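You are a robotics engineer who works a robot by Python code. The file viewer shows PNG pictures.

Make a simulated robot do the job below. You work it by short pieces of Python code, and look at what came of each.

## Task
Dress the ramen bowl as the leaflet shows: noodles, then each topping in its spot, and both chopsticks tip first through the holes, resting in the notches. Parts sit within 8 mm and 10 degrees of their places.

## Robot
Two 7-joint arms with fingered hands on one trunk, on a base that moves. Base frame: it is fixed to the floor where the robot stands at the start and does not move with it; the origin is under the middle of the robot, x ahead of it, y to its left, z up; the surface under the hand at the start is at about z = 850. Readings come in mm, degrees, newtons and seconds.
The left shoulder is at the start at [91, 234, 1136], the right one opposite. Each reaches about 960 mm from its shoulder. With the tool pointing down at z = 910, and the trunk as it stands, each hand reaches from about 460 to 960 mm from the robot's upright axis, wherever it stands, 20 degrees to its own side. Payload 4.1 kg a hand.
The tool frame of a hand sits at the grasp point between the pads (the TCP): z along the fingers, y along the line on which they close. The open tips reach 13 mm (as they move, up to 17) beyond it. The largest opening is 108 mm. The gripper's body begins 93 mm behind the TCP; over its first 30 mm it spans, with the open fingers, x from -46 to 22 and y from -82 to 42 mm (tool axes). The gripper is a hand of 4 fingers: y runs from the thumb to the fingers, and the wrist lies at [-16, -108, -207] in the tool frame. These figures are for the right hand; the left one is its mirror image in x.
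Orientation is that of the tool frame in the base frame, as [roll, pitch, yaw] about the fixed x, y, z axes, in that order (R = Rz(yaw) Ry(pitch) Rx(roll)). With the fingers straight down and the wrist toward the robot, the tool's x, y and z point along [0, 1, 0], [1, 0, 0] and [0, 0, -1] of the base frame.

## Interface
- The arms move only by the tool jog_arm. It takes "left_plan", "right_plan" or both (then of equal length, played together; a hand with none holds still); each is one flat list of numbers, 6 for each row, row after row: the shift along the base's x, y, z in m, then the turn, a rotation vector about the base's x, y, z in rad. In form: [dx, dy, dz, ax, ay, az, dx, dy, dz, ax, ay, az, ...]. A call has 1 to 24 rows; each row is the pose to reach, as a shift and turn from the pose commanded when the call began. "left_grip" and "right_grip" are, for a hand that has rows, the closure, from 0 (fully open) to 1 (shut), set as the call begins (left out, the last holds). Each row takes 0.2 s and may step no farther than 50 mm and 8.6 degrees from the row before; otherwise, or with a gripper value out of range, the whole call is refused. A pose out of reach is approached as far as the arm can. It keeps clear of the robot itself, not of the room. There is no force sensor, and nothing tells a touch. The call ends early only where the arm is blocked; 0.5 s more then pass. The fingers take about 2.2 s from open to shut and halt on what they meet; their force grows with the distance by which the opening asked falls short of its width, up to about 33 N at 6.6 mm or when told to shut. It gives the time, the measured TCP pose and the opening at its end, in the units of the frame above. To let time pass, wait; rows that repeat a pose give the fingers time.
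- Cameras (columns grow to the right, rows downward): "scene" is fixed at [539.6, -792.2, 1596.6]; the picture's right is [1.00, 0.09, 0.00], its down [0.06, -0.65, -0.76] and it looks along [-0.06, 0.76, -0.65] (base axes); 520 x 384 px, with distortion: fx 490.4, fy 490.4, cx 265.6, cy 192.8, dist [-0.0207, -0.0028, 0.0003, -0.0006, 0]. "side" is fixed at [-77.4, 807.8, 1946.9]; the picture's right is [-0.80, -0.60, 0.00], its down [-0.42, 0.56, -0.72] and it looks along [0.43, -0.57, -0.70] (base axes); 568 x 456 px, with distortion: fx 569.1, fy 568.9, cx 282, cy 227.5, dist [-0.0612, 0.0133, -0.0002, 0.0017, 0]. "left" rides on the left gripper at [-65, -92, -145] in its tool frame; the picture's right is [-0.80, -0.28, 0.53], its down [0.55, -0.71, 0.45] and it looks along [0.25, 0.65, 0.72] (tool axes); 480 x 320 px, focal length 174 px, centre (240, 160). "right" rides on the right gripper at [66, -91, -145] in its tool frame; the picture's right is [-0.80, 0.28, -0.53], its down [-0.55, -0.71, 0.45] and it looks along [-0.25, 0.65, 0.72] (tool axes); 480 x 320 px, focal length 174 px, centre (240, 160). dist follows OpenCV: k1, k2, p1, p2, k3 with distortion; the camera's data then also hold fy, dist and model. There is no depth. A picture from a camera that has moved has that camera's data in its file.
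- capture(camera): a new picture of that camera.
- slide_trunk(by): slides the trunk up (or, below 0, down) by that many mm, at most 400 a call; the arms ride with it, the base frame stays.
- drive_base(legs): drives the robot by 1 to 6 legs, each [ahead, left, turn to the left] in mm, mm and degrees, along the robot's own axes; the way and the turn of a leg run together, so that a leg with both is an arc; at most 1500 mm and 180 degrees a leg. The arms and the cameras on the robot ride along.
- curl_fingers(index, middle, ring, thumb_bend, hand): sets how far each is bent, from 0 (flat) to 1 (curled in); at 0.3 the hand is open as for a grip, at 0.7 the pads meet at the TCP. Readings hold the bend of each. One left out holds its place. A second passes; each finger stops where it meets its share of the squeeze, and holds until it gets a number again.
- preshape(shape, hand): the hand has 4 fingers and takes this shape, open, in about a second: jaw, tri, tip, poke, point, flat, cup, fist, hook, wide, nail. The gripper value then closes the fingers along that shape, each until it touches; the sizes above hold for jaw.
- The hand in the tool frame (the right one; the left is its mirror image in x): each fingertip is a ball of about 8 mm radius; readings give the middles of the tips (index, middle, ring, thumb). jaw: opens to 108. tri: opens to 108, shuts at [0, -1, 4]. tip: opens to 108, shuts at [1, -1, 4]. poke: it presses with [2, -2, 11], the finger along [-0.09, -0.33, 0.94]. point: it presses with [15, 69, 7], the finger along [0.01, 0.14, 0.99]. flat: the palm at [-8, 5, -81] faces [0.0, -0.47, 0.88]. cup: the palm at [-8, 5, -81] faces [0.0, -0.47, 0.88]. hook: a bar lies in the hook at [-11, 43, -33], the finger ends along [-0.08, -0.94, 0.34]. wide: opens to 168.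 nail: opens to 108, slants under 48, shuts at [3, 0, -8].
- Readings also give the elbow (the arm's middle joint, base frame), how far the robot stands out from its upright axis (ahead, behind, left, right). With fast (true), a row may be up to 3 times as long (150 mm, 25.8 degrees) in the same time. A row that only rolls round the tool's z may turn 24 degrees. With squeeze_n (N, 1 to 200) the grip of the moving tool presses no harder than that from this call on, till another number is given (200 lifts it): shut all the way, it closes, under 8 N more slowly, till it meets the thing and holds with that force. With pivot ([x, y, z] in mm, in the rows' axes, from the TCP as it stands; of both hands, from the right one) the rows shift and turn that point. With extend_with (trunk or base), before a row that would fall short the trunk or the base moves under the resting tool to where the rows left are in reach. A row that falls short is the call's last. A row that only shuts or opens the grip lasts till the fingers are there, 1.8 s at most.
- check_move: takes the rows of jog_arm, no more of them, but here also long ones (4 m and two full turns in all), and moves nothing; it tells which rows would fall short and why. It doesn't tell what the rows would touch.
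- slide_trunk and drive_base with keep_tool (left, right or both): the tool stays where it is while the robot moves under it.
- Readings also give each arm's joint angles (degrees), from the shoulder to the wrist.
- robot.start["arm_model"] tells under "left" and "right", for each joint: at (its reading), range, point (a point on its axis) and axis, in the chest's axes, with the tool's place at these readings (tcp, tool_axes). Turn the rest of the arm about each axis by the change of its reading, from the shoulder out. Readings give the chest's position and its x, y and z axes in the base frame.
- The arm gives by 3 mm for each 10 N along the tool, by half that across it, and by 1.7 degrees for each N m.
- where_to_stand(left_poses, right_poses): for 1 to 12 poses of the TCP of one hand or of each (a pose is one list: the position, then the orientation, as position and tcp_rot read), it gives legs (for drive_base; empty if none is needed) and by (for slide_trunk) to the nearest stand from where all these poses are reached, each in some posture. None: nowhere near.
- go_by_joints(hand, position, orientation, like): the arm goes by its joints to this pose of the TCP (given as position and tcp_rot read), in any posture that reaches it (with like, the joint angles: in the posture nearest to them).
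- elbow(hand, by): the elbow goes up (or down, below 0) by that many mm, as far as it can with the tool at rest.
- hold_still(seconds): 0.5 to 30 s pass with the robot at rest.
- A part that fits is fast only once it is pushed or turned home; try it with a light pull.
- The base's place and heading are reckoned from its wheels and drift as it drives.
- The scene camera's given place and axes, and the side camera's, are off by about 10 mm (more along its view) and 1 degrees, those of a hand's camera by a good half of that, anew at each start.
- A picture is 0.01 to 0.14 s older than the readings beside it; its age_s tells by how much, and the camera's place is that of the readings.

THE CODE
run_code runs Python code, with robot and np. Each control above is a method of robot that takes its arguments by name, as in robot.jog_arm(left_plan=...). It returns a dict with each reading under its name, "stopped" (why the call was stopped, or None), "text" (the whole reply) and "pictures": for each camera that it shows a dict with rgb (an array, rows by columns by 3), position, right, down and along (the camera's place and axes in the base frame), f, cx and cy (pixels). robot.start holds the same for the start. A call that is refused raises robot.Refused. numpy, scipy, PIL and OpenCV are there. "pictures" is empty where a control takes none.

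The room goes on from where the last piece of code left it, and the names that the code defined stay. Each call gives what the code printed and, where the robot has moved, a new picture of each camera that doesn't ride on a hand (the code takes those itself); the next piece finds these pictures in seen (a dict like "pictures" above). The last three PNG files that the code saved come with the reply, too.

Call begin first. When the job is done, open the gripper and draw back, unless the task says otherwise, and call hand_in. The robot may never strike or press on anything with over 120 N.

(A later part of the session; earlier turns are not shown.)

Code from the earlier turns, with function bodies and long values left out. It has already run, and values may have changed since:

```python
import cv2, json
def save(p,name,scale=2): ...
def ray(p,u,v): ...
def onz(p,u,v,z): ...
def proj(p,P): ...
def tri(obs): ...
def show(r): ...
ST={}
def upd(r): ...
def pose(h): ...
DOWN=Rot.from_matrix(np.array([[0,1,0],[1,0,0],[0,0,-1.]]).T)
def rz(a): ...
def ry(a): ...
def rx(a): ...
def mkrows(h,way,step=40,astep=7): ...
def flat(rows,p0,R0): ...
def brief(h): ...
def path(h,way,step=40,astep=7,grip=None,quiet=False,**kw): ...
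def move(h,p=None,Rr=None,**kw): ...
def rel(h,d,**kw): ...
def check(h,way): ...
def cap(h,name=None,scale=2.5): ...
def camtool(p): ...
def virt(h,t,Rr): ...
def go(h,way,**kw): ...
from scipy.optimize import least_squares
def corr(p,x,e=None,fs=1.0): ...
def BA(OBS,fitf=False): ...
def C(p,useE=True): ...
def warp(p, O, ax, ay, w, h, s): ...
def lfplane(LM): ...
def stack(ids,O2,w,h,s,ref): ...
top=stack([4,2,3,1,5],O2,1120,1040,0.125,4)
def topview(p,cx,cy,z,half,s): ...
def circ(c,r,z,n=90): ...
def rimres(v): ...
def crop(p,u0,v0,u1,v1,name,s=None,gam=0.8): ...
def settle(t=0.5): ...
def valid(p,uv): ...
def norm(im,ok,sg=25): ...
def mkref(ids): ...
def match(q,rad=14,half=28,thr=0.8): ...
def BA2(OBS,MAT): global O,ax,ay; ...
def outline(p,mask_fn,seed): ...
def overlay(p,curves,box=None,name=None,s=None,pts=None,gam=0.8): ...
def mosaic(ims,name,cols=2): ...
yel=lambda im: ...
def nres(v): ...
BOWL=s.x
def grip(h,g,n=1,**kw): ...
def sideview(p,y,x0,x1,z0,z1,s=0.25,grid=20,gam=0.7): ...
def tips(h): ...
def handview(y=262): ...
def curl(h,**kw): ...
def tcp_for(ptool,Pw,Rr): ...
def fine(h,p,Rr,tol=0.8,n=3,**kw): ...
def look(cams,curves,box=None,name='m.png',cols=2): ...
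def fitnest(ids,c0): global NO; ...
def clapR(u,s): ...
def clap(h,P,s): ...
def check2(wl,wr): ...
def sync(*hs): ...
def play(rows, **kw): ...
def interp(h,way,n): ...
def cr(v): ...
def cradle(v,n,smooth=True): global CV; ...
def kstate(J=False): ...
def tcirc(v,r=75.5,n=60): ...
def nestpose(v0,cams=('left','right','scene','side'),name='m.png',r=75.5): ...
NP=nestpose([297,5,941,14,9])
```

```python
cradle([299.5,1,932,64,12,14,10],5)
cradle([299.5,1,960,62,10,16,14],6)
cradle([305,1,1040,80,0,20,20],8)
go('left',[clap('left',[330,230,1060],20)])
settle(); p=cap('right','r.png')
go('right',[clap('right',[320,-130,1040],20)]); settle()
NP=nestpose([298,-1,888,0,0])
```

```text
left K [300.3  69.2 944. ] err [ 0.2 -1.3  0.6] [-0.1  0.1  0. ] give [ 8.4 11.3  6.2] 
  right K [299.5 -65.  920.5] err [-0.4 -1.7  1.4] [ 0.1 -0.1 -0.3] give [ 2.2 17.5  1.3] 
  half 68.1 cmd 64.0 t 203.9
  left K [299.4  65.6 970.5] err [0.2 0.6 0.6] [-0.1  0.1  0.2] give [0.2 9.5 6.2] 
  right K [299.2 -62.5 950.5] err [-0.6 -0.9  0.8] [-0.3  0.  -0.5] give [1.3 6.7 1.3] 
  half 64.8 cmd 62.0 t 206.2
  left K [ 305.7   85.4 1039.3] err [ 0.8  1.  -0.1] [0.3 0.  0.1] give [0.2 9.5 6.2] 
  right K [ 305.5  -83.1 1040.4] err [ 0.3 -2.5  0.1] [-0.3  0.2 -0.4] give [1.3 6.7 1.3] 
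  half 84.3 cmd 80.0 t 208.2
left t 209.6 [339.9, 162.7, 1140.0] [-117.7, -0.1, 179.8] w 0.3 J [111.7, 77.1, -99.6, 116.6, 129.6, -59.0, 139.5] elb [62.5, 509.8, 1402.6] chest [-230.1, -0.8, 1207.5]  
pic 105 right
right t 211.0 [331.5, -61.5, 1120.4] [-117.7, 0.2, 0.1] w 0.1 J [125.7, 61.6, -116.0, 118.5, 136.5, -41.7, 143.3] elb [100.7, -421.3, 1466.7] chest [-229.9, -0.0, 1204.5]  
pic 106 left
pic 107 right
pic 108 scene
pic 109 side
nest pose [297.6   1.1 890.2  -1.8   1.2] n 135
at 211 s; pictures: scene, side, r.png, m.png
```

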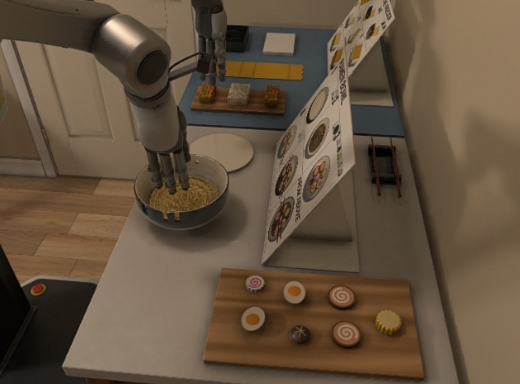

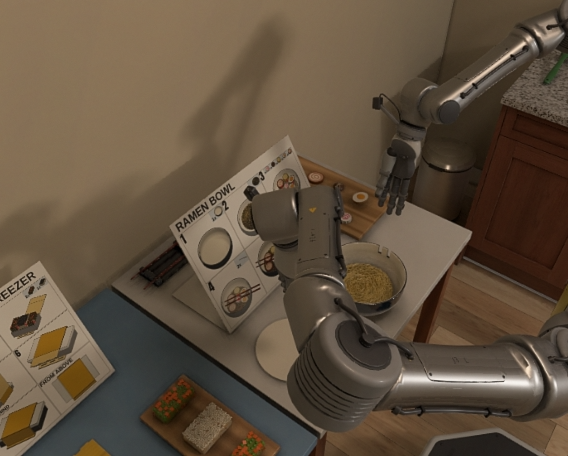

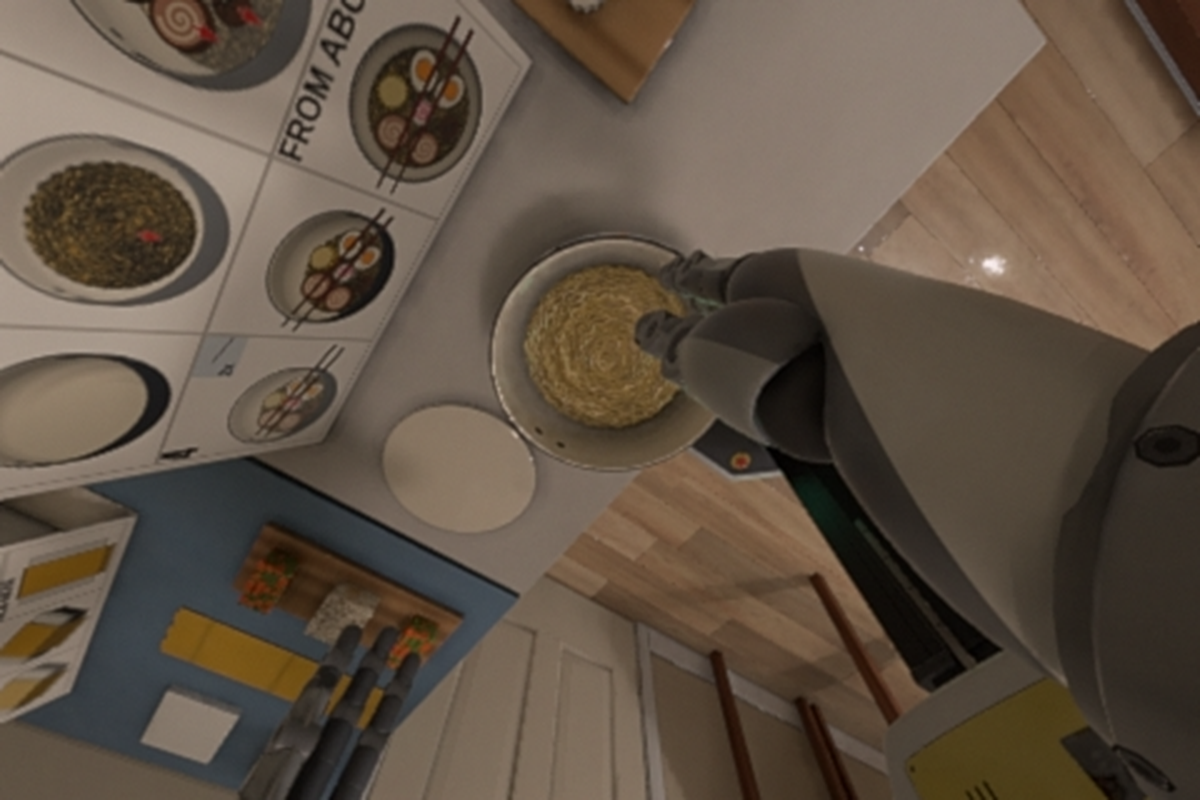

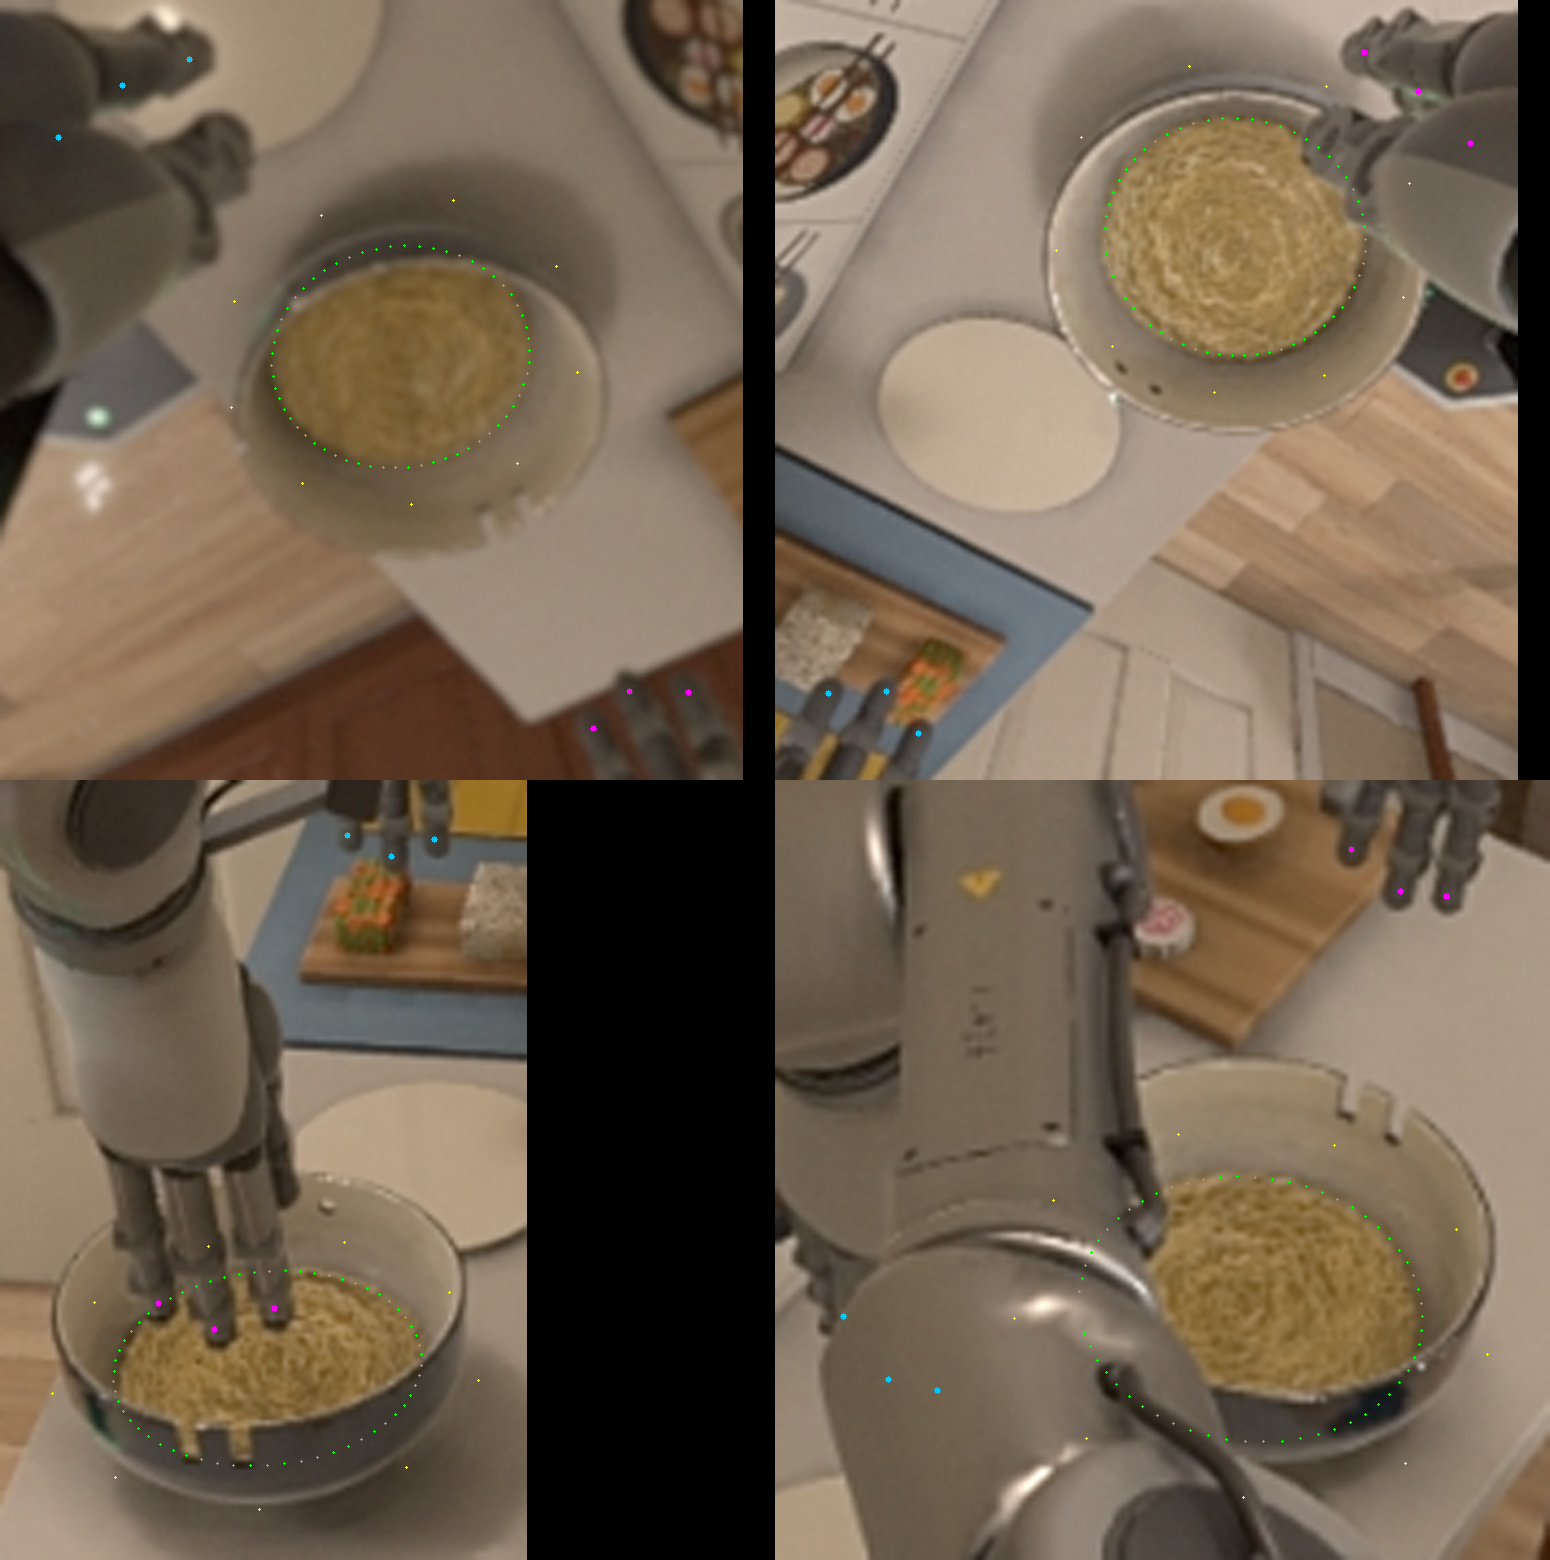

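```python
go('left',[clap('left',[330,330,1080],20),([330,380,1150],DOWN)])
go('right',[clap('right',[330,-220,1060],20),([330,-200,1100],DOWN)])
upd(robot.preshape(shape='tip',hand='right')); upd(robot.preshape(shape='tip',hand='left'))
ids=[]
for t,Rv in [([310,-60,1030],ry(15)*DOWN),([330,-150,1010],rz(35)*ry(10)*DOWN)]:
    go('right',[(t,Rv)]); settle(); ids.append(cap('right')['id'])
mosaic([overlay(C(i),[circ(BOWL,98.3,941,40),tcirc(NP),circ(BOWL,105,900,9)]) for i in ids],'m.png')
for t in ([712,-265,872],[640,-293,868],[633,-215,868]):
    print(check('right',[([500,-280,1000],DOWN),(t,DOWN)]))
```

```text
left t 216.2 [331.1, 381.1, 1149.1] [-179.8, 0.2, 89.9] w 0.3 J [106.2, 100.4, -97.9, 131.2, 77.2, -59.1, 58.6] elb [-71.8, 586.0, 1359.9] chest [-230.1, 0.7, 1207.6]  
right t 220.4 [328.6, -200.3, 1100.3] [180.0, 0.0, 90.1] w 0.1 J [124.7, 74.5, -124.1, 139.0, 59.2, -54.7, 98.9] elb [50.6, -489.8, 1442.0] chest [-230.5, -0.7, 1206.1]  
right t 224.9 [310.5, -60.2, 1030.5] [-165.0, 0.1, 89.9] w 99.4 J [120.2, 49.0, -116.8, 128.9, 77.2, -52.7, 105.7] elb [156.9, -352.9, 1442.6] chest [-230.2, -0.0, 1206.1]  
pic 110 right
right t 228.8 [329.1, -150.7, 1009.2] [-170.4, 0.1, 124.9] w 99.4 J [114.6, 64.8, -124.2, 129.9, 65.8, -33.6, 63.8] elb [113.6, -452.5, 1409.0] chest [-230.1, -0.3, 1206.9]  
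pic 111 right
right hand would fall short: row 2 (row 2: the arm is stretched; short by 36.0 mm and 0.0 degrees; no clear posture reaches the last pose from here; it does with the base 100.0 mm ahead and 0.0 to the left; with extend_with the robot looks for a place from which the rows are in reach)
right fingertips at the last pose, as now bent (base frame): [[774.0, -266.0, 869.0], [709.0, -276.0, 923.0], [705.0, -293.0, 932.0], [652.0, -273.0, 870.0]]
every row is in reach
right fingertips at the last pose, as now bent (base frame): [[702.0, -294.0, 865.0], [637.0, -304.0, 919.0], [633.0, -321.0, 928.0], [580.0, -301.0, 866.0]]
every row is in reach
right fingertips at the last pose, as now bent (base frame): [[695.0, -216.0, 865.0], [630.0, -226.0, 919.0], [626.0, -243.0, 928.0], [573.0, -223.0, 866.0]]
at 232 s; pictures: scene, side, m.png
```

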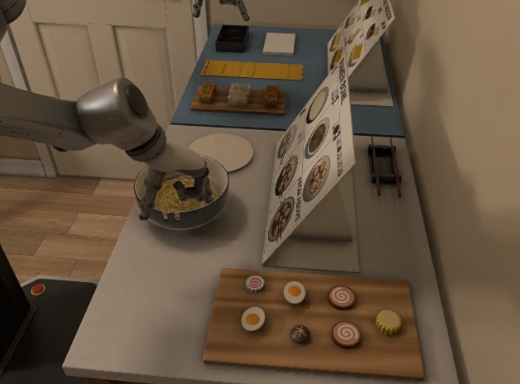

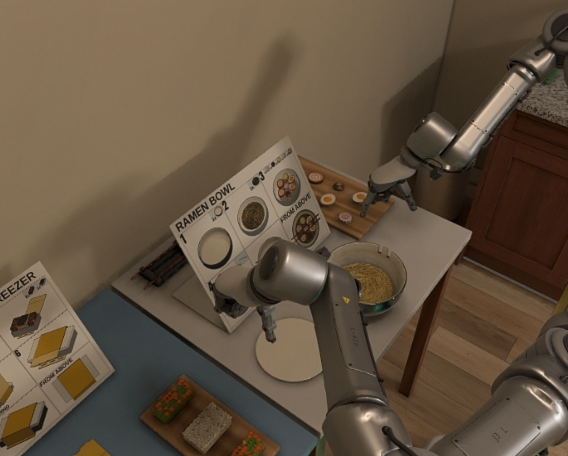

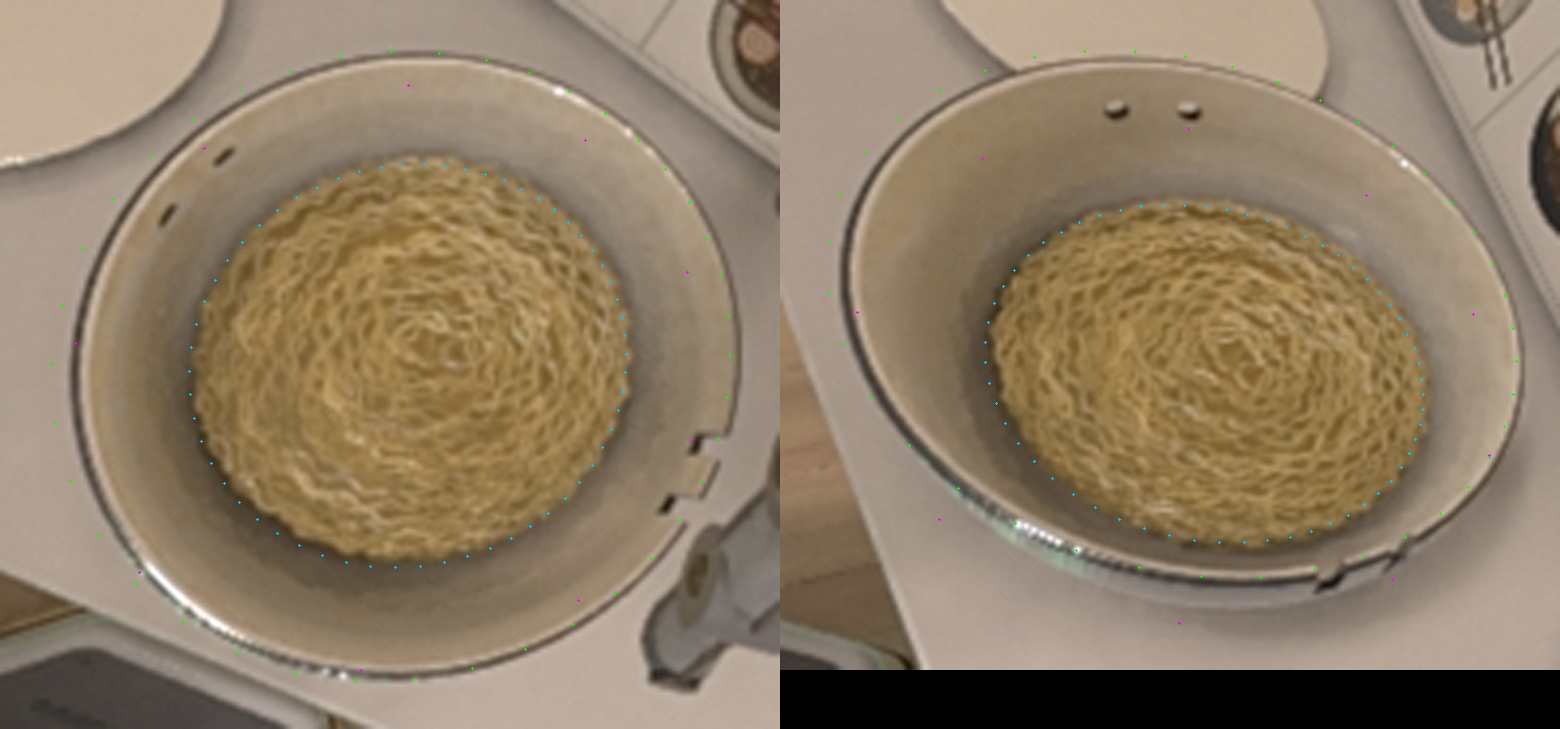

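```python
from scipy.ndimage import map_coordinates, gaussian_filter1d
def sample(q,P,ch=None):
    uv=proj(q,P.reshape(-1,3))-0.5; im=q['rgb'].astype(np.float32); im=im.mean(2) if ch is None else ch(im)
    ok=(uv[:,0]>1)&(uv[:,0]<im.shape[1]-2)&(uv[:,1]>1)&(uv[:,1]<im.shape[0]-2)
    return map_coordinates(im,[uv[:,1],uv[:,0]],order=3,mode='nearest').reshape(P.shape[:-1]),ok.reshape(P.shape[:-1])
def fitbowl(ids,v0,free=(0,1,2,3),sr=7):
    v=np.array(v0,float)
    for it in range(2):
        obs=[]
        for i in ids:
            q=C(i); a=np.radians(np.arange(0,360,4)); dr=np.arange(-sr,sr+.01,.25)
            P=np.stack([v[0]+np.cos(a)[:,None]*(v[2]+dr),v[1]+np.sin(a)[:,None]*(v[2]+dr),np.full((len(a),len(dr)),v[3])],-1)
            I,ok=sample(q,P)
            for k in range(len(a)):
                rad=np.array([np.cos(a[k]),np.sin(a[k])]); 
                if not ok[k].all() or (q['position'][:2]-v[:2])@rad>85: continue
                j=np.argmin(I[k])
                if 4<j<len(dr)-5 and min(I[k,:j].max(),I[k,j:].max())-I[k,j]>12: obs.append(ray(q,*proj(q,P[k,j])[0]))
        o=np.array([x[0] for x in obs]); D=np.array([x[1] for x in obs])
        def rr(x):
            w=v.copy(); w[list(free)]=x; P=o+D*((w[3]-o[:,2])/D[:,2])[:,None]; return np.hypot(P[:,0]-w[0],P[:,1]-w[1])-w[2]
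        s=least_squares(rr,v[list(free)],loss='cauchy',f_scale=.7); v[list(free)]=s.x
    print('bowl',v.round(1),len(obs),np.median(abs(s.fun)).round(2)); return v
fitbowl([0,10,11,12,24,49,51,54],[298,-1,98,940])
BW=fitbowl([105,107,110,111],[298,-3,98,940])
for i in [105,107,110,111]: fitbowl([i],BW,(0,1))
ids=[]
for t,Rv in [([480,-300,980],ry(10)*DOWN),([570,-335,980],rz(-10)*ry(20)*DOWN),([640,-330,970],rz(-10)*ry(12)*DOWN)]:
    go('right',[(t,Rv)]); settle(); ids.append(cap('right')['id'])
def tv(q,c,z,half,s,gam=0.8):
    im=topview(q,c[0],c[1],z,half,s); return np.clip((im/255.)**gam*290,0,255).astype(np.uint8)
mosaic([tv(C(i),(595,-255),875,160,0.4) for i in ids]+[tv(C(cap('scene')),(595,-255),875,160,0.4)],'m.png')
```

```text
bowl [298.   -1.2  97.1 943.1] 389 0.28
bowl [300.   -4.4  97.6 942. ] 186 0.24
bowl [299.2  -2.3  97.6 942. ] 23 0.44
bowl [299.   -2.6  97.6 942. ] 20 0.46
bowl [300.   -4.4  97.6 942. ] 84 0.24
bowl [300.   -4.5  97.6 942. ] 59 0.21
right t 235.8 [480.9, -302.0, 982.0] [-169.9, -0.3, 89.9] w 99.4 J [105.9, 63.2, -124.1, 101.4, 79.3, -37.1, 66.5] elb [135.7, -459.3, 1368.1] chest [-230.0, -0.6, 1206.6]  
pic 112 right
right t 238.4 [568.4, -334.6, 978.1] [-159.4, -0.1, 80.0] w 99.4 J [96.3, 47.5, -112.0, 60.4, 109.9, -55.5, 37.8] elb [202.1, -384.7, 1305.3] chest [-228.1, 0.6, 1206.2]  
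pic 113 right
right t 240.9 [641.0, -330.3, 968.5] [-167.9, -0.1, 80.3] w 99.4 J [89.7, 35.0, -104.7, 34.5, 107.8, -54.3, 27.3] elb [231.9, -319.6, 1243.5] chest [-229.3, -0.3, 1205.8]  
pic 114 right
pic 115 scene
at 243 s; pictures: scene, side, m.png
```

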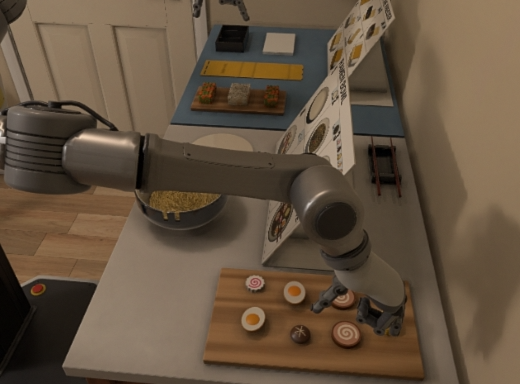

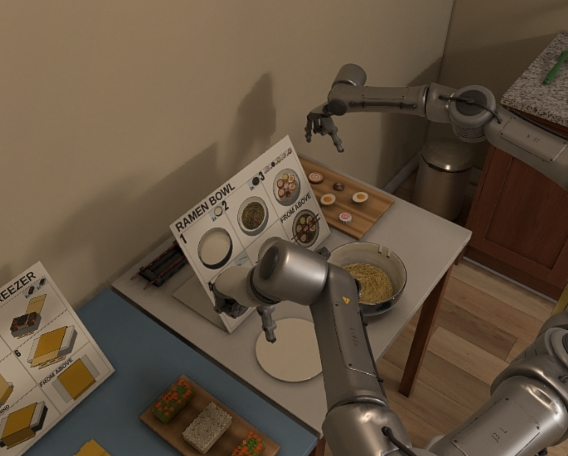

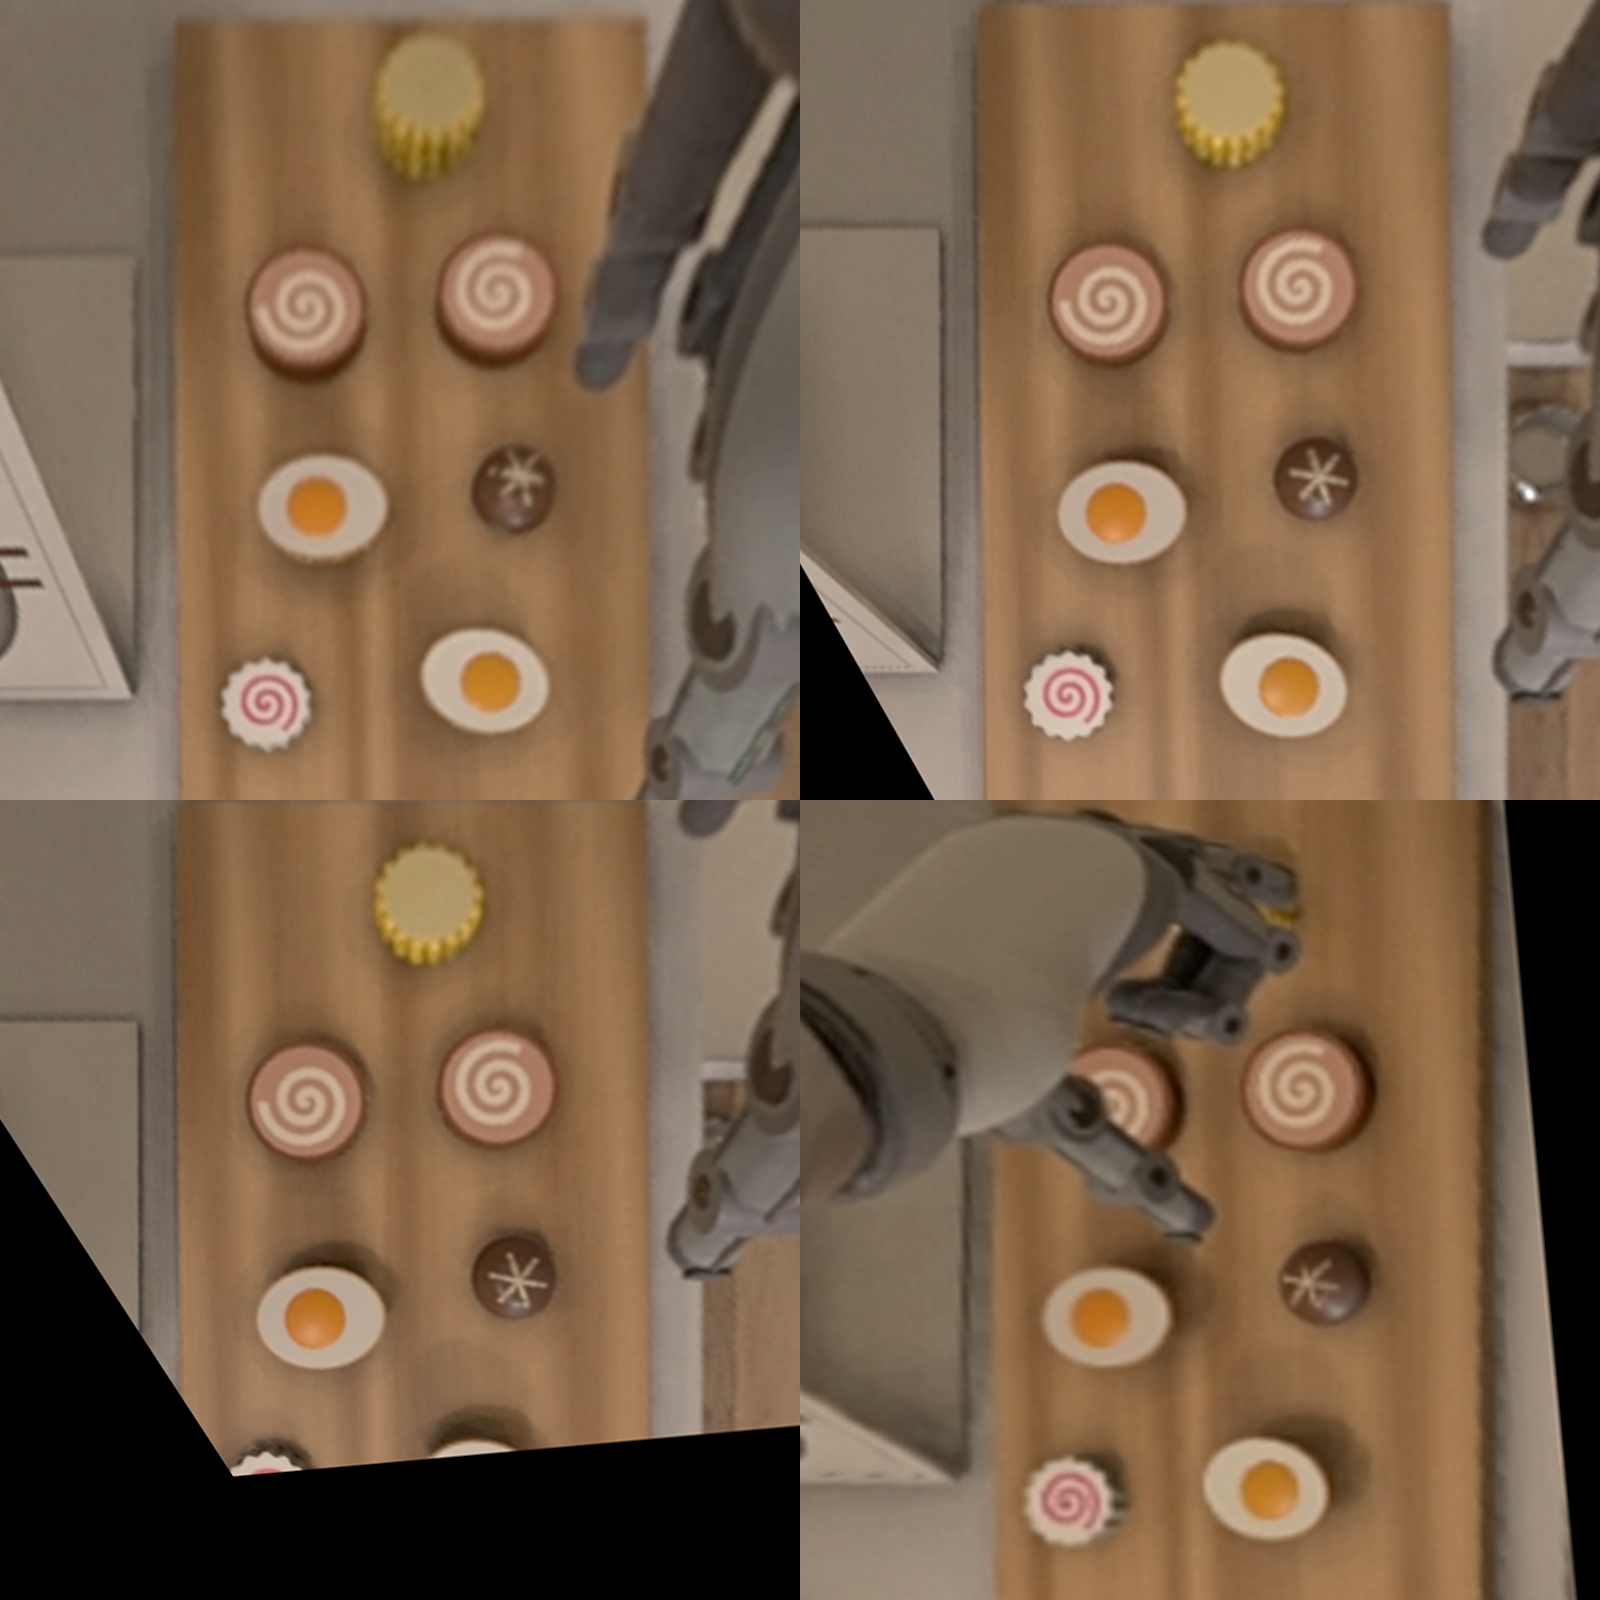

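```python
LS=197.0/812; LC=np.array([549,568.])
TG={'nar':(551,568),'corn':(559,367),'mush':(562,769),'cA':(381,459),'cB':(381,683),'eA':(728,474),'eB':(728,663)}
def lcrop(c,half=30,s=0.2):
    n=int(2*half/s); g=(np.arange(n)+.5)*s-half; X,Y=np.meshgrid(g/LS+c[0]-.5,g/LS+c[1]-.5)
    m=~((abs(Y-519)<20)|(abs(Y-617)<20))
    return cv2.remap(top.astype(np.float32),X.astype(np.float32),Y.astype(np.float32),cv2.INTER_CUBIC),m
def rotmatch(A,mA,B,r,s=0.2,angs=range(-180,180,2),sh=12,ch=lambda im:im[...,1]):
    # turn B (CCW, seen from above) until it matches A; returns list (score,angle,dx,dy)
    n=A.shape[0]; c=n//2; k=int(r/s); yy,xx=np.mgrid[-k:k,-k:k]; m=((xx**2+yy**2<k*k)&mA[c-k:c+k,c-k:c+k]).astype(np.float32)
    hp=lambda a:(cv2.GaussianBlur(a,(0,0),2)-cv2.GaussianBlur(a,(0,0),14)).astype(np.float32)
    a=ch(A).astype(np.float32); mm=mA.astype(np.float32)
    a=np.where(mA,a,cv2.GaussianBlur(a*mm,(0,0),12)/(cv2.GaussianBlur(mm,(0,0),12)+1e-6)).astype(np.float32)
    T=hp(a)[c-k:c+k,c-k:c+k]; b=hp(ch(B).astype(np.float32)); out=[]
    for an in angs:
        br=cv2.warpAffine(b,cv2.getRotationMatrix2D((c-.5,c-.5),an,1),(n,n))
        res=cv2.matchTemplate(br[c-k-sh:c+k+sh,c-k-sh:c+k+sh],T,cv2.TM_CCOEFF_NORMED,mask=m); _,mx,_,l=cv2.minMaxLoc(res)
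        out.append((round(mx,3),an,(l[0]-sh)*s,(l[1]-sh)*s))
    return sorted(out,reverse=True)
BP={'nar':(473.6,-200.1,872,113),'c1':(633.3,-215.3,872,114),'c2':(639.5,-293,872.5,114),'corn':(712,-264.6,881,114),'mush':(562.2,-300.9,877,113),'e1':(548,-223.5,883,113),'e2':(480,-286,883,113)}
ims=[]
for b,t,r in [('nar','nar',15),('c1','cA',21),('c1','cB',21),('c2','cA',21),('c2','cB',21),('e1','eB',28-3),('e2','eA',28-3),('corn','corn',23),('mush','mush',12)]:
    A,m=lcrop(TG[t]); B=topview(C(BP[b][3]),BP[b][0],BP[b][1],BP[b][2],30,0.2)
    res=rotmatch(A,m,B,r,ch=(lambda im:-im[...,0]) if False else (lambda im:im[...,1])) if b!='mush' else rotmatch(-A,m,B,r,ch=lambda im:im[...,0])
    print(b,t,res[:4])
    Br=cv2.warpAffine(B,cv2.getRotationMatrix2D((149.5,149.5),res[0][1],1),(300,300))
    ims.append(np.vstack([np.clip(A*1.5,0,255).astype(np.uint8),Br]))
mosaic(ims,'m.png',5)
```

```text
nar nar [(0.937, -32, 2.2, -1.6), (0.935, -30, 2.2, -1.6), (0.935, -34, 2.2, -1.6), (0.934, -28, 2.0, -1.8)]
c1 cA [(0.958, -116, 0.4, 1.2000000000000002), (0.956, -114, 0.4, 1.2000000000000002), (0.956, -118, 0.4, 1.2000000000000002), (0.951, -120, 0.2, 1.4000000000000001)]
c1 cB [(0.952, -48, 1.6, 0.4), (0.952, -50, 1.6, 0.4), (0.95, -46, 1.6, 0.2), (0.95, -52, 1.6, 0.4)]
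c2 cA [(0.967, 4, 1.2000000000000002, -2.2), (0.965, 6, 1.2000000000000002, -2.2), (0.964, 2, 1.2000000000000002, -2.0), (0.963, 8, 1.0, -2.4000000000000004)]
c2 cB [(0.961, 74, -1.4000000000000001, -1.6), (0.96, 72, -1.2000000000000002, -1.6), (0.96, 70, -1.2000000000000002, -1.6), (0.959, 76, -1.4000000000000001, -1.6)]
e1 eB [(0.721, 146, -2.0, 0.8), (0.719, 144, -2.0, 0.6000000000000001), (0.718, 148, -2.0, 0.8), (0.714, 142, -2.0, 0.6000000000000001)]
e2 eA [(0.671, 46, -1.2000000000000002, -2.4000000000000004), (0.669, 48, -1.2000000000000002, -2.4000000000000004), (0.669, 44, -1.0, -2.4000000000000004), (0.664, 42, -1.0, -2.4000000000000004)]
corn corn [(0.484, 80, -0.8, -2.0), (0.483, 102, -1.4000000000000001, -1.8), (0.482, -32, 1.4000000000000001, -0.2), (0.481, -10, 1.4000000000000001, -0.8)]
mush mush [(0.531, 164, -2.0, 1.2000000000000002), (0.522, 166, -2.0, 1.4000000000000001), (0.52, 104, -2.4000000000000004, -1.2000000000000002), (0.517, -76, 2.0, 1.0)]
at 243 s; pictures: m.png
```

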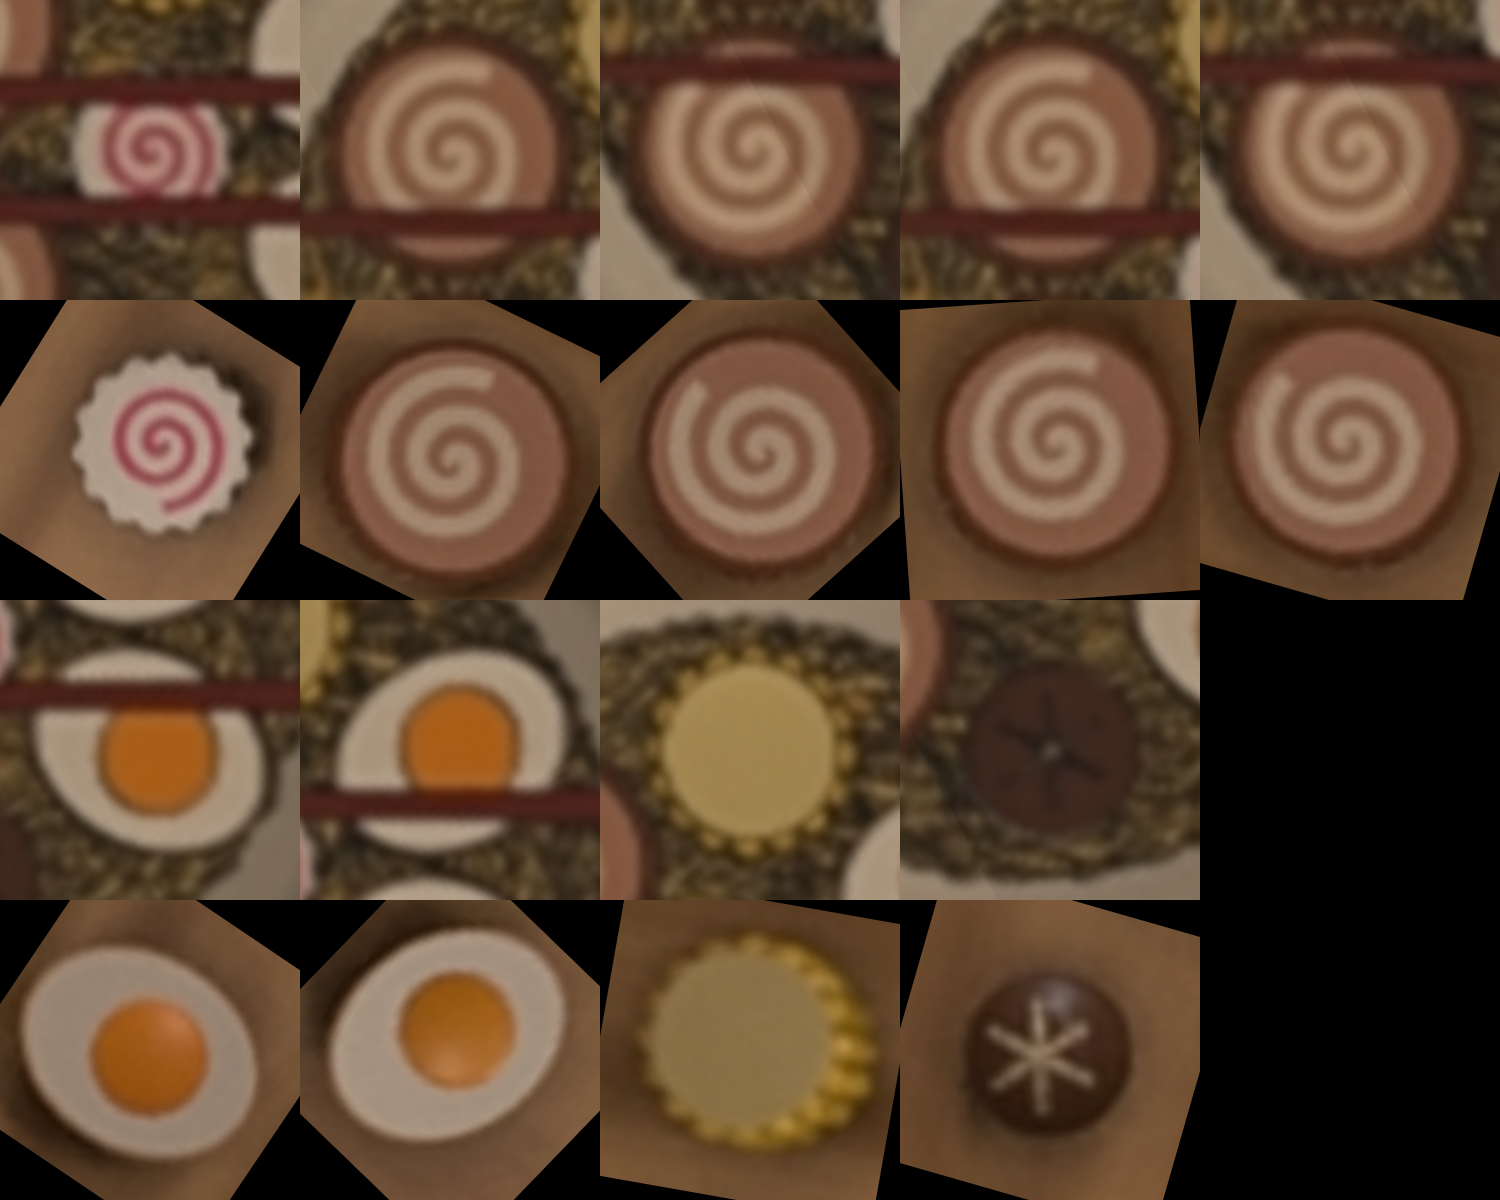

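```python
def stereo(ids,c,z0,r,s=0.25):
    # height and offsets at which the top face agrees in all views
    best=[]
    n=int(2*(r+2)/s); yy,xx=np.mgrid[0:n,0:n]; m=np.hypot(xx-n/2,yy-n/2)*s<r
    for z in np.arange(z0-7,z0+7.1,0.5):
        A=[topview(C(i),c[0],c[1],z,r+2,s).astype(np.float32)[m] for i in ids]; A=[(a-a.mean(0)).ravel() for a in A]; A=[a/np.linalg.norm(a) for a in A]
        best.append((np.mean([A[i]@A[j] for i in range(len(A)) for j in range(i)]),z))
    return max(best)
def grid(im,c,half,s):
    n=im.shape[0]; im=im.copy()
    cv2.drawMarker(im,(n//2,n//2),(0,255,0),0,14,1); return im
for b,r,ids in [('nar',16,[112,113]),('c1',21,[112,113,114]),('c2',21,[112,113,114]),('corn',20,[112,113,114]),('mush',10,[112,113,114]),('e1',22,[112,113,114]),('e2',22,[112,113])]:
    print(b,stereo(ids,BP[b][:2],BP[b][2],r))
go('right',[([470,-260,1000],DOWN)])
TIP={}
for g in (0.2,0.35,0.45,0.55,0.65,0.75):
    grip('right',g,3); settle(); print('   ',ST['right_width'],ST['right_fingertips'])
```

```text
nar (np.float32(0.9645218), np.float64(868.5))
c1 (np.float32(0.9321165), np.float64(872.0))
c2 (np.float32(0.9339233), np.float64(872.0))
corn (np.float32(0.88545936), np.float64(882.0))
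mush (np.float32(0.76546884), np.float64(878.0))
e1 (np.float32(0.9306919), np.float64(881.5))
e2 (np.float32(0.9802123), np.float64(879.0))
right t 247.8 [468.4, -258.4, 1000.1] [179.9, 0.0, 89.9] w 99.4 J [104.4, 66.6, -121.1, 112.2, 53.1, -41.0, 89.3] elb [123.2, -475.7, 1362.5] chest [-229.1, 0.2, 1204.8]  
right grip 0.2 w 85.4 [0.37, 0.93, 0.95, 0.38] [[-0.7, 50.3, 3.8], [-10.4, -3.7, -49.7], [-27.3, -8.0, -58.7], [-6.2, -51.0, 2.4]] 
    85.4 [[-0.7, 50.3, 3.8], [-10.4, -3.7, -49.7], [-27.3, -8.0, -58.7], [-6.2, -51.0, 2.4]]
right grip 0.35 w 71.0 [0.44, 0.93, 0.95, 0.43] [[0.4, 41.6, 3.5], [-10.1, -4.0, -51.5], [-26.4, -8.1, -60.0], [-3.8, -42.2, 2.7]] 
    71.5 [[0.4, 41.6, 3.5], [-10.1, -4.0, -51.5], [-26.4, -8.1, -60.0], [-4.8, -42.5, 3.7]]
right grip 0.45 w 59.3 [0.48, 0.93, 0.95, 0.48] [[0.0, 36.3, 3.5], [-9.7, -4.3, -50.9], [-26.4, -8.1, -60.0], [-4.2, -38.7, 3.3]] 
    59.3 [[0.0, 36.3, 3.5], [-9.7, -4.3, -50.9], [-26.4, -8.1, -60.0], [-4.2, -38.7, 3.3]]
right grip 0.55 w 47.4 [0.52, 0.93, 0.95, 0.53] [[0.5, 31.4, 4.2], [-9.7, -4.3, -50.9], [-26.4, -8.1, -60.0], [-2.5, -33.0, 3.0]] 
    47.0 [[0.5, 31.4, 4.2], [-9.7, -4.3, -50.9], [-26.4, -8.1, -60.0], [-2.5, -33.0, 3.0]]
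right grip 0.65 w 37.0 [0.55, 0.93, 0.95, 0.57] [[-0.2, 26.6, 4.1], [-9.8, -3.9, -50.3], [-26.4, -8.1, -60.0], [-2.8, -26.9, 2.2]] 
    37.4 [[-0.2, 26.6, 4.1], [-9.8, -3.9, -50.3], [-26.4, -8.1, -60.0], [-2.8, -26.9, 2.2]]
right grip 0.75 w 24.1 [0.6, 0.93, 0.95, 0.61] [[0.0, 20.0, 4.7], [-9.6, -3.2, -50.9], [-27.0, -8.1, -59.5], [-1.2, -21.9, 2.8]] 
    24.1 [[0.0, 20.0, 4.7], [-9.6, -3.2, -50.9], [-27.0, -8.1, -59.5], [-1.2, -21.9, 2.8]]
at 260 s; pictures: scene, side
```

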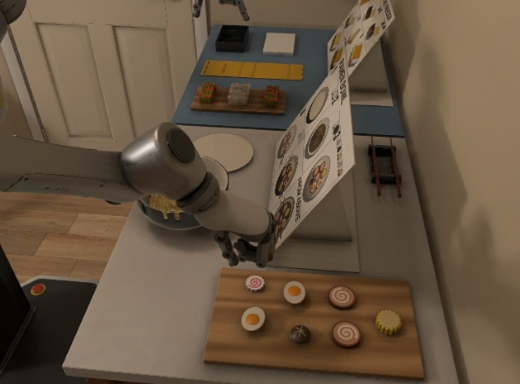

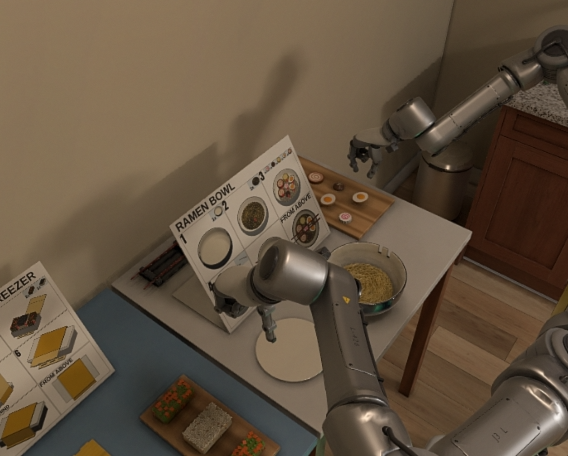

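```python
ZT={'nar':870,'c1':872,'c2':872,'corn':882,'mush':878,'e1':881.5,'e2':881}
def seg(b,im):
    im=cv2.GaussianBlur(im.astype(np.float32),(0,0),2); Rr,G,B=im[...,0],im[...,1],im[...,2]
    if b in('nar','e1','e2'): m=(B/Rr>0.66)&(Rr>120)
    elif b in('c1','c2'): m=(B/G>0.735)&(Rr>115)
    elif b=='corn': m=(G/Rr>0.8)&(B/Rr>0.42)
    else: m=(G<75)
    m=cv2.morphologyEx(m.astype(np.uint8),cv2.MORPH_OPEN,np.ones((5,5)))
    cs,_=cv2.findContours(m,cv2.RETR_EXTERNAL,cv2.CHAIN_APPROX_NONE); c=max(cs,key=cv2.contourArea)
    return cv2.fitEllipse(c)
TM={};POS={};ims=[]
for b in BP:
    for i in ([112,113] if b in('nar','e2') else [112,114,113] if b in('e1','mush') else [112,113,114]):
        B=topview(C(i),BP[b][0],BP[b][1],ZT[b],30,0.2); e=seg(b,B)
        c=(BP[b][0]-(e[0][1]-149.5)*.2,BP[b][1]-(e[0][0]-149.5)*.2); print(b,i,np.round(c,1),np.round(np.array(e[1])*.2,1),round(e[2],1))
    POS[b]=np.array([c[0],c[1],ZT[b]]); TM[b]=topview(C(i),c[0],c[1],ZT[b],30,0.2)
    ims.append(grid(TM[b],0,0,0))
mosaic(ims,'m.png',4)
```

```text
nar 112 [ 474.5 -200.8] [34.7 35.4] 165.2
nar 113 [ 475.2 -201.1] [34.7 35. ] 118.0
c1 112 [ 634.7 -217. ] [41.5 42.7] 114.1
c1 113 [ 635.5 -217.6] [42.8 43. ] 49.2
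c1 114 [ 634.9 -217.1] [43.  43.1] 65.3
c2 112 [ 640.5 -295. ] [42.1 42.6] 40.0
c2 113 [ 641.2 -295. ] [42.6 42.9] 56.9
c2 114 [ 640.6 -294.6] [42.8 43.1] 76.5
corn 112 [ 713.6 -266.3] [30.8 32.1] 146.4
corn 113 [ 714.  -266.9] [32.5 34.2] 170.3
corn 114 [ 713.6 -266.2] [33.2 34.2] 3.0
mush 112 [ 562.1 -308.2] [54.7 67.4] 2.7
mush 114 [ 566.4 -309.2] [52.9 64.6] 149.5
mush 113 [ 565.5 -309.7] [51.  63.1] 158.1
e1 112 [ 548.9 -224.2] [37.8 48.1] 88.0
e1 114 [ 548.6 -223.9] [38.  48.2] 88.1
e1 113 [ 549.6 -224.6] [38.1 48.1] 87.0
e2 112 [ 481. -288.] [38.6 48.7] 104.7
e2 113 [ 481.9 -288. ] [38.5 48.8] 104.3
at 260 s; pictures: m.png
```

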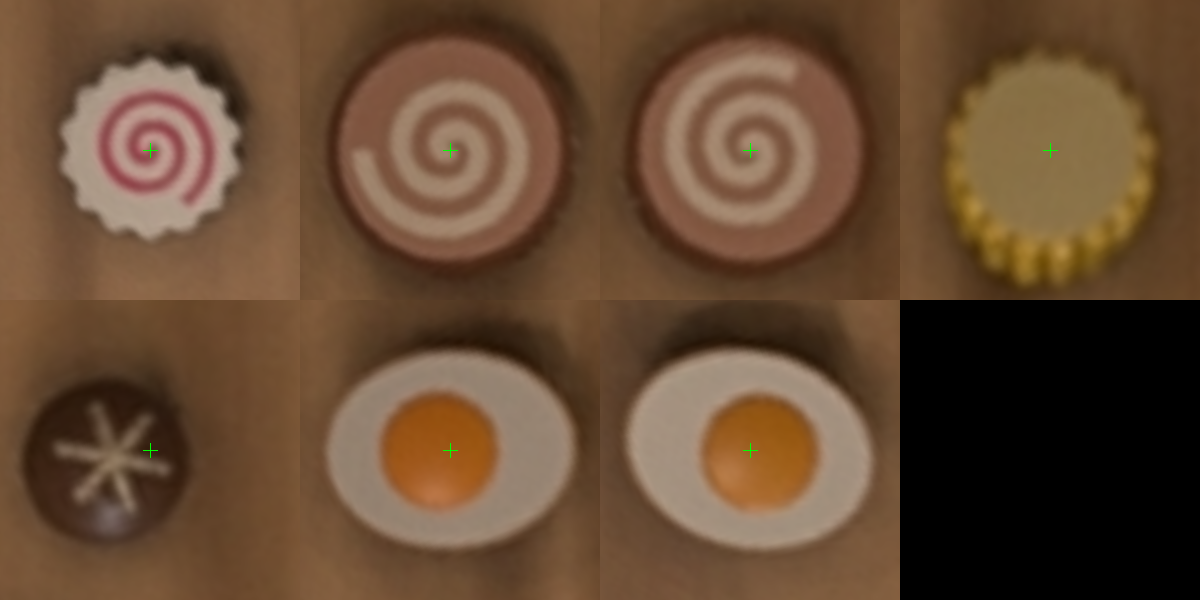

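```python
POS['mush']=np.array([564.1,-301.9,878]); TM['mush']=topview(C(113),564.1,-301.9,878,30,0.2)
PC=np.array([-1.3,-0.6,3.5])
def g4w(w): return float(np.clip((108-w)/111,0,1))
def pinch(P,psi,pitch=0): Rr=rz(psi)*ry(pitch)*DOWN; return tcp_for(PC,P,Rr),Rr
RAD={'nar':15,'c1':21,'c2':21,'corn':19,'mush':12,'e1':24,'e2':24}
def locate(b,q,c,z,rho,da=20,sh=40,mask=None):
    B=topview(q,c[0],c[1],z,40,0.2); n=400; k=int(RAD[b]/.2); yy,xx=np.mgrid[-k:k,-k:k]; m0=(xx**2+yy**2<k*k)
    if b in('e1','e2'): pass
    f=lambda im:cv2.GaussianBlur(im.astype(np.float32),(0,0),1.5); Bf=f(B); out=[]
    for an in np.arange(rho-da,rho+da+.1,2):
        T=cv2.warpAffine(f(TM[b]),cv2.getRotationMatrix2D((149.5,149.5),float(an),1),(300,300))[150-k:150+k,150-k:150+k]
        m=m0 if mask is None else m0&mask(xx*.2,yy*.2)
        res=cv2.matchTemplate(Bf[200-k-sh:200+k+sh,200-k-sh:200+k+sh],T,cv2.TM_CCOEFF_NORMED,mask=np.repeat(m[...,None],3,2).astype(np.float32)); res[~np.isfinite(res)]=0
        _,mx,_,l=cv2.minMaxLoc(res); out.append((mx,an,l))
    mx,an,l=max(out); P=np.array([c[0]-(l[1]-sh)*.2,c[1]-(l[0]-sh)*.2,z])
    print('locate',b,q['cam'],P.round(1),'rot',an,'score',round(mx,2)); return P,an,mx
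def tvo(q,c,z,half=45,s=0.15,pts=(),circles=()):
    im=tv(q,c,z,half,s); n=im.shape[0]; px=lambda P:(int(n/2-(P[1]-c[1])/s),int(n/2-(P[0]-c[0])/s))
    cv2.drawMarker(im,(n//2,n//2),(0,255,0),0,14,1)
    for P in pts: cv2.circle(im,px(P),int(8/s),(0,200,255),1)
    for P,r in circles: cv2.circle(im,px(P),int(r/s),(0,255,0),1); cv2.drawMarker(im,px(P),(0,255,0),0,10,1)
    return im
def t2(h='right'): return tips(h)[[0,3]]
P=POS['nar'].copy(); P[2]=905
go('right',[pinch(P+[0,0,40],20)],grip=g4w(52)); fine('right',*pinch(P,20))
q=C(cap('right','r.png')); locate('nar',q,P,ZT['nar'],0); print(t2())
mosaic([tvo(q,P,ZT['nar'],pts=t2()),overlay(C(cap('scene')),[circ(P,18,870,20),t2(),circ(P,50,880,9)])],'m.png')
```

```text
right t 261.4 [475.9, -200.5, 950.4] [-179.8, -0.1, 110.1] w 51.1 J [99.7, 59.9, -121.7, 106.6, 49.7, -27.0, 77.7] elb [157.3, -451.5, 1334.0] chest [-229.3, -0.6, 1205.3]  
right t 263.6 [474.5, -200.7, 908.2] [179.8, 0.0, 110.0] w 51.1 J [92.4, 59.0, -118.1, 104.5, 42.1, -28.0, 80.9] elb [163.0, -458.1, 1296.4] chest [-229.5, 1.7, 1204.4]  
pic 116 right
locate nar right [ 475.4 -201.1  870. ] rot 0.0 score 0.96
[[ 506.109 -189.834  902.717]
 [ 442.4   -215.682  904.877]]
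pic 117 scene
at 264 s; pictures: scene, side, r.png, m.png
```

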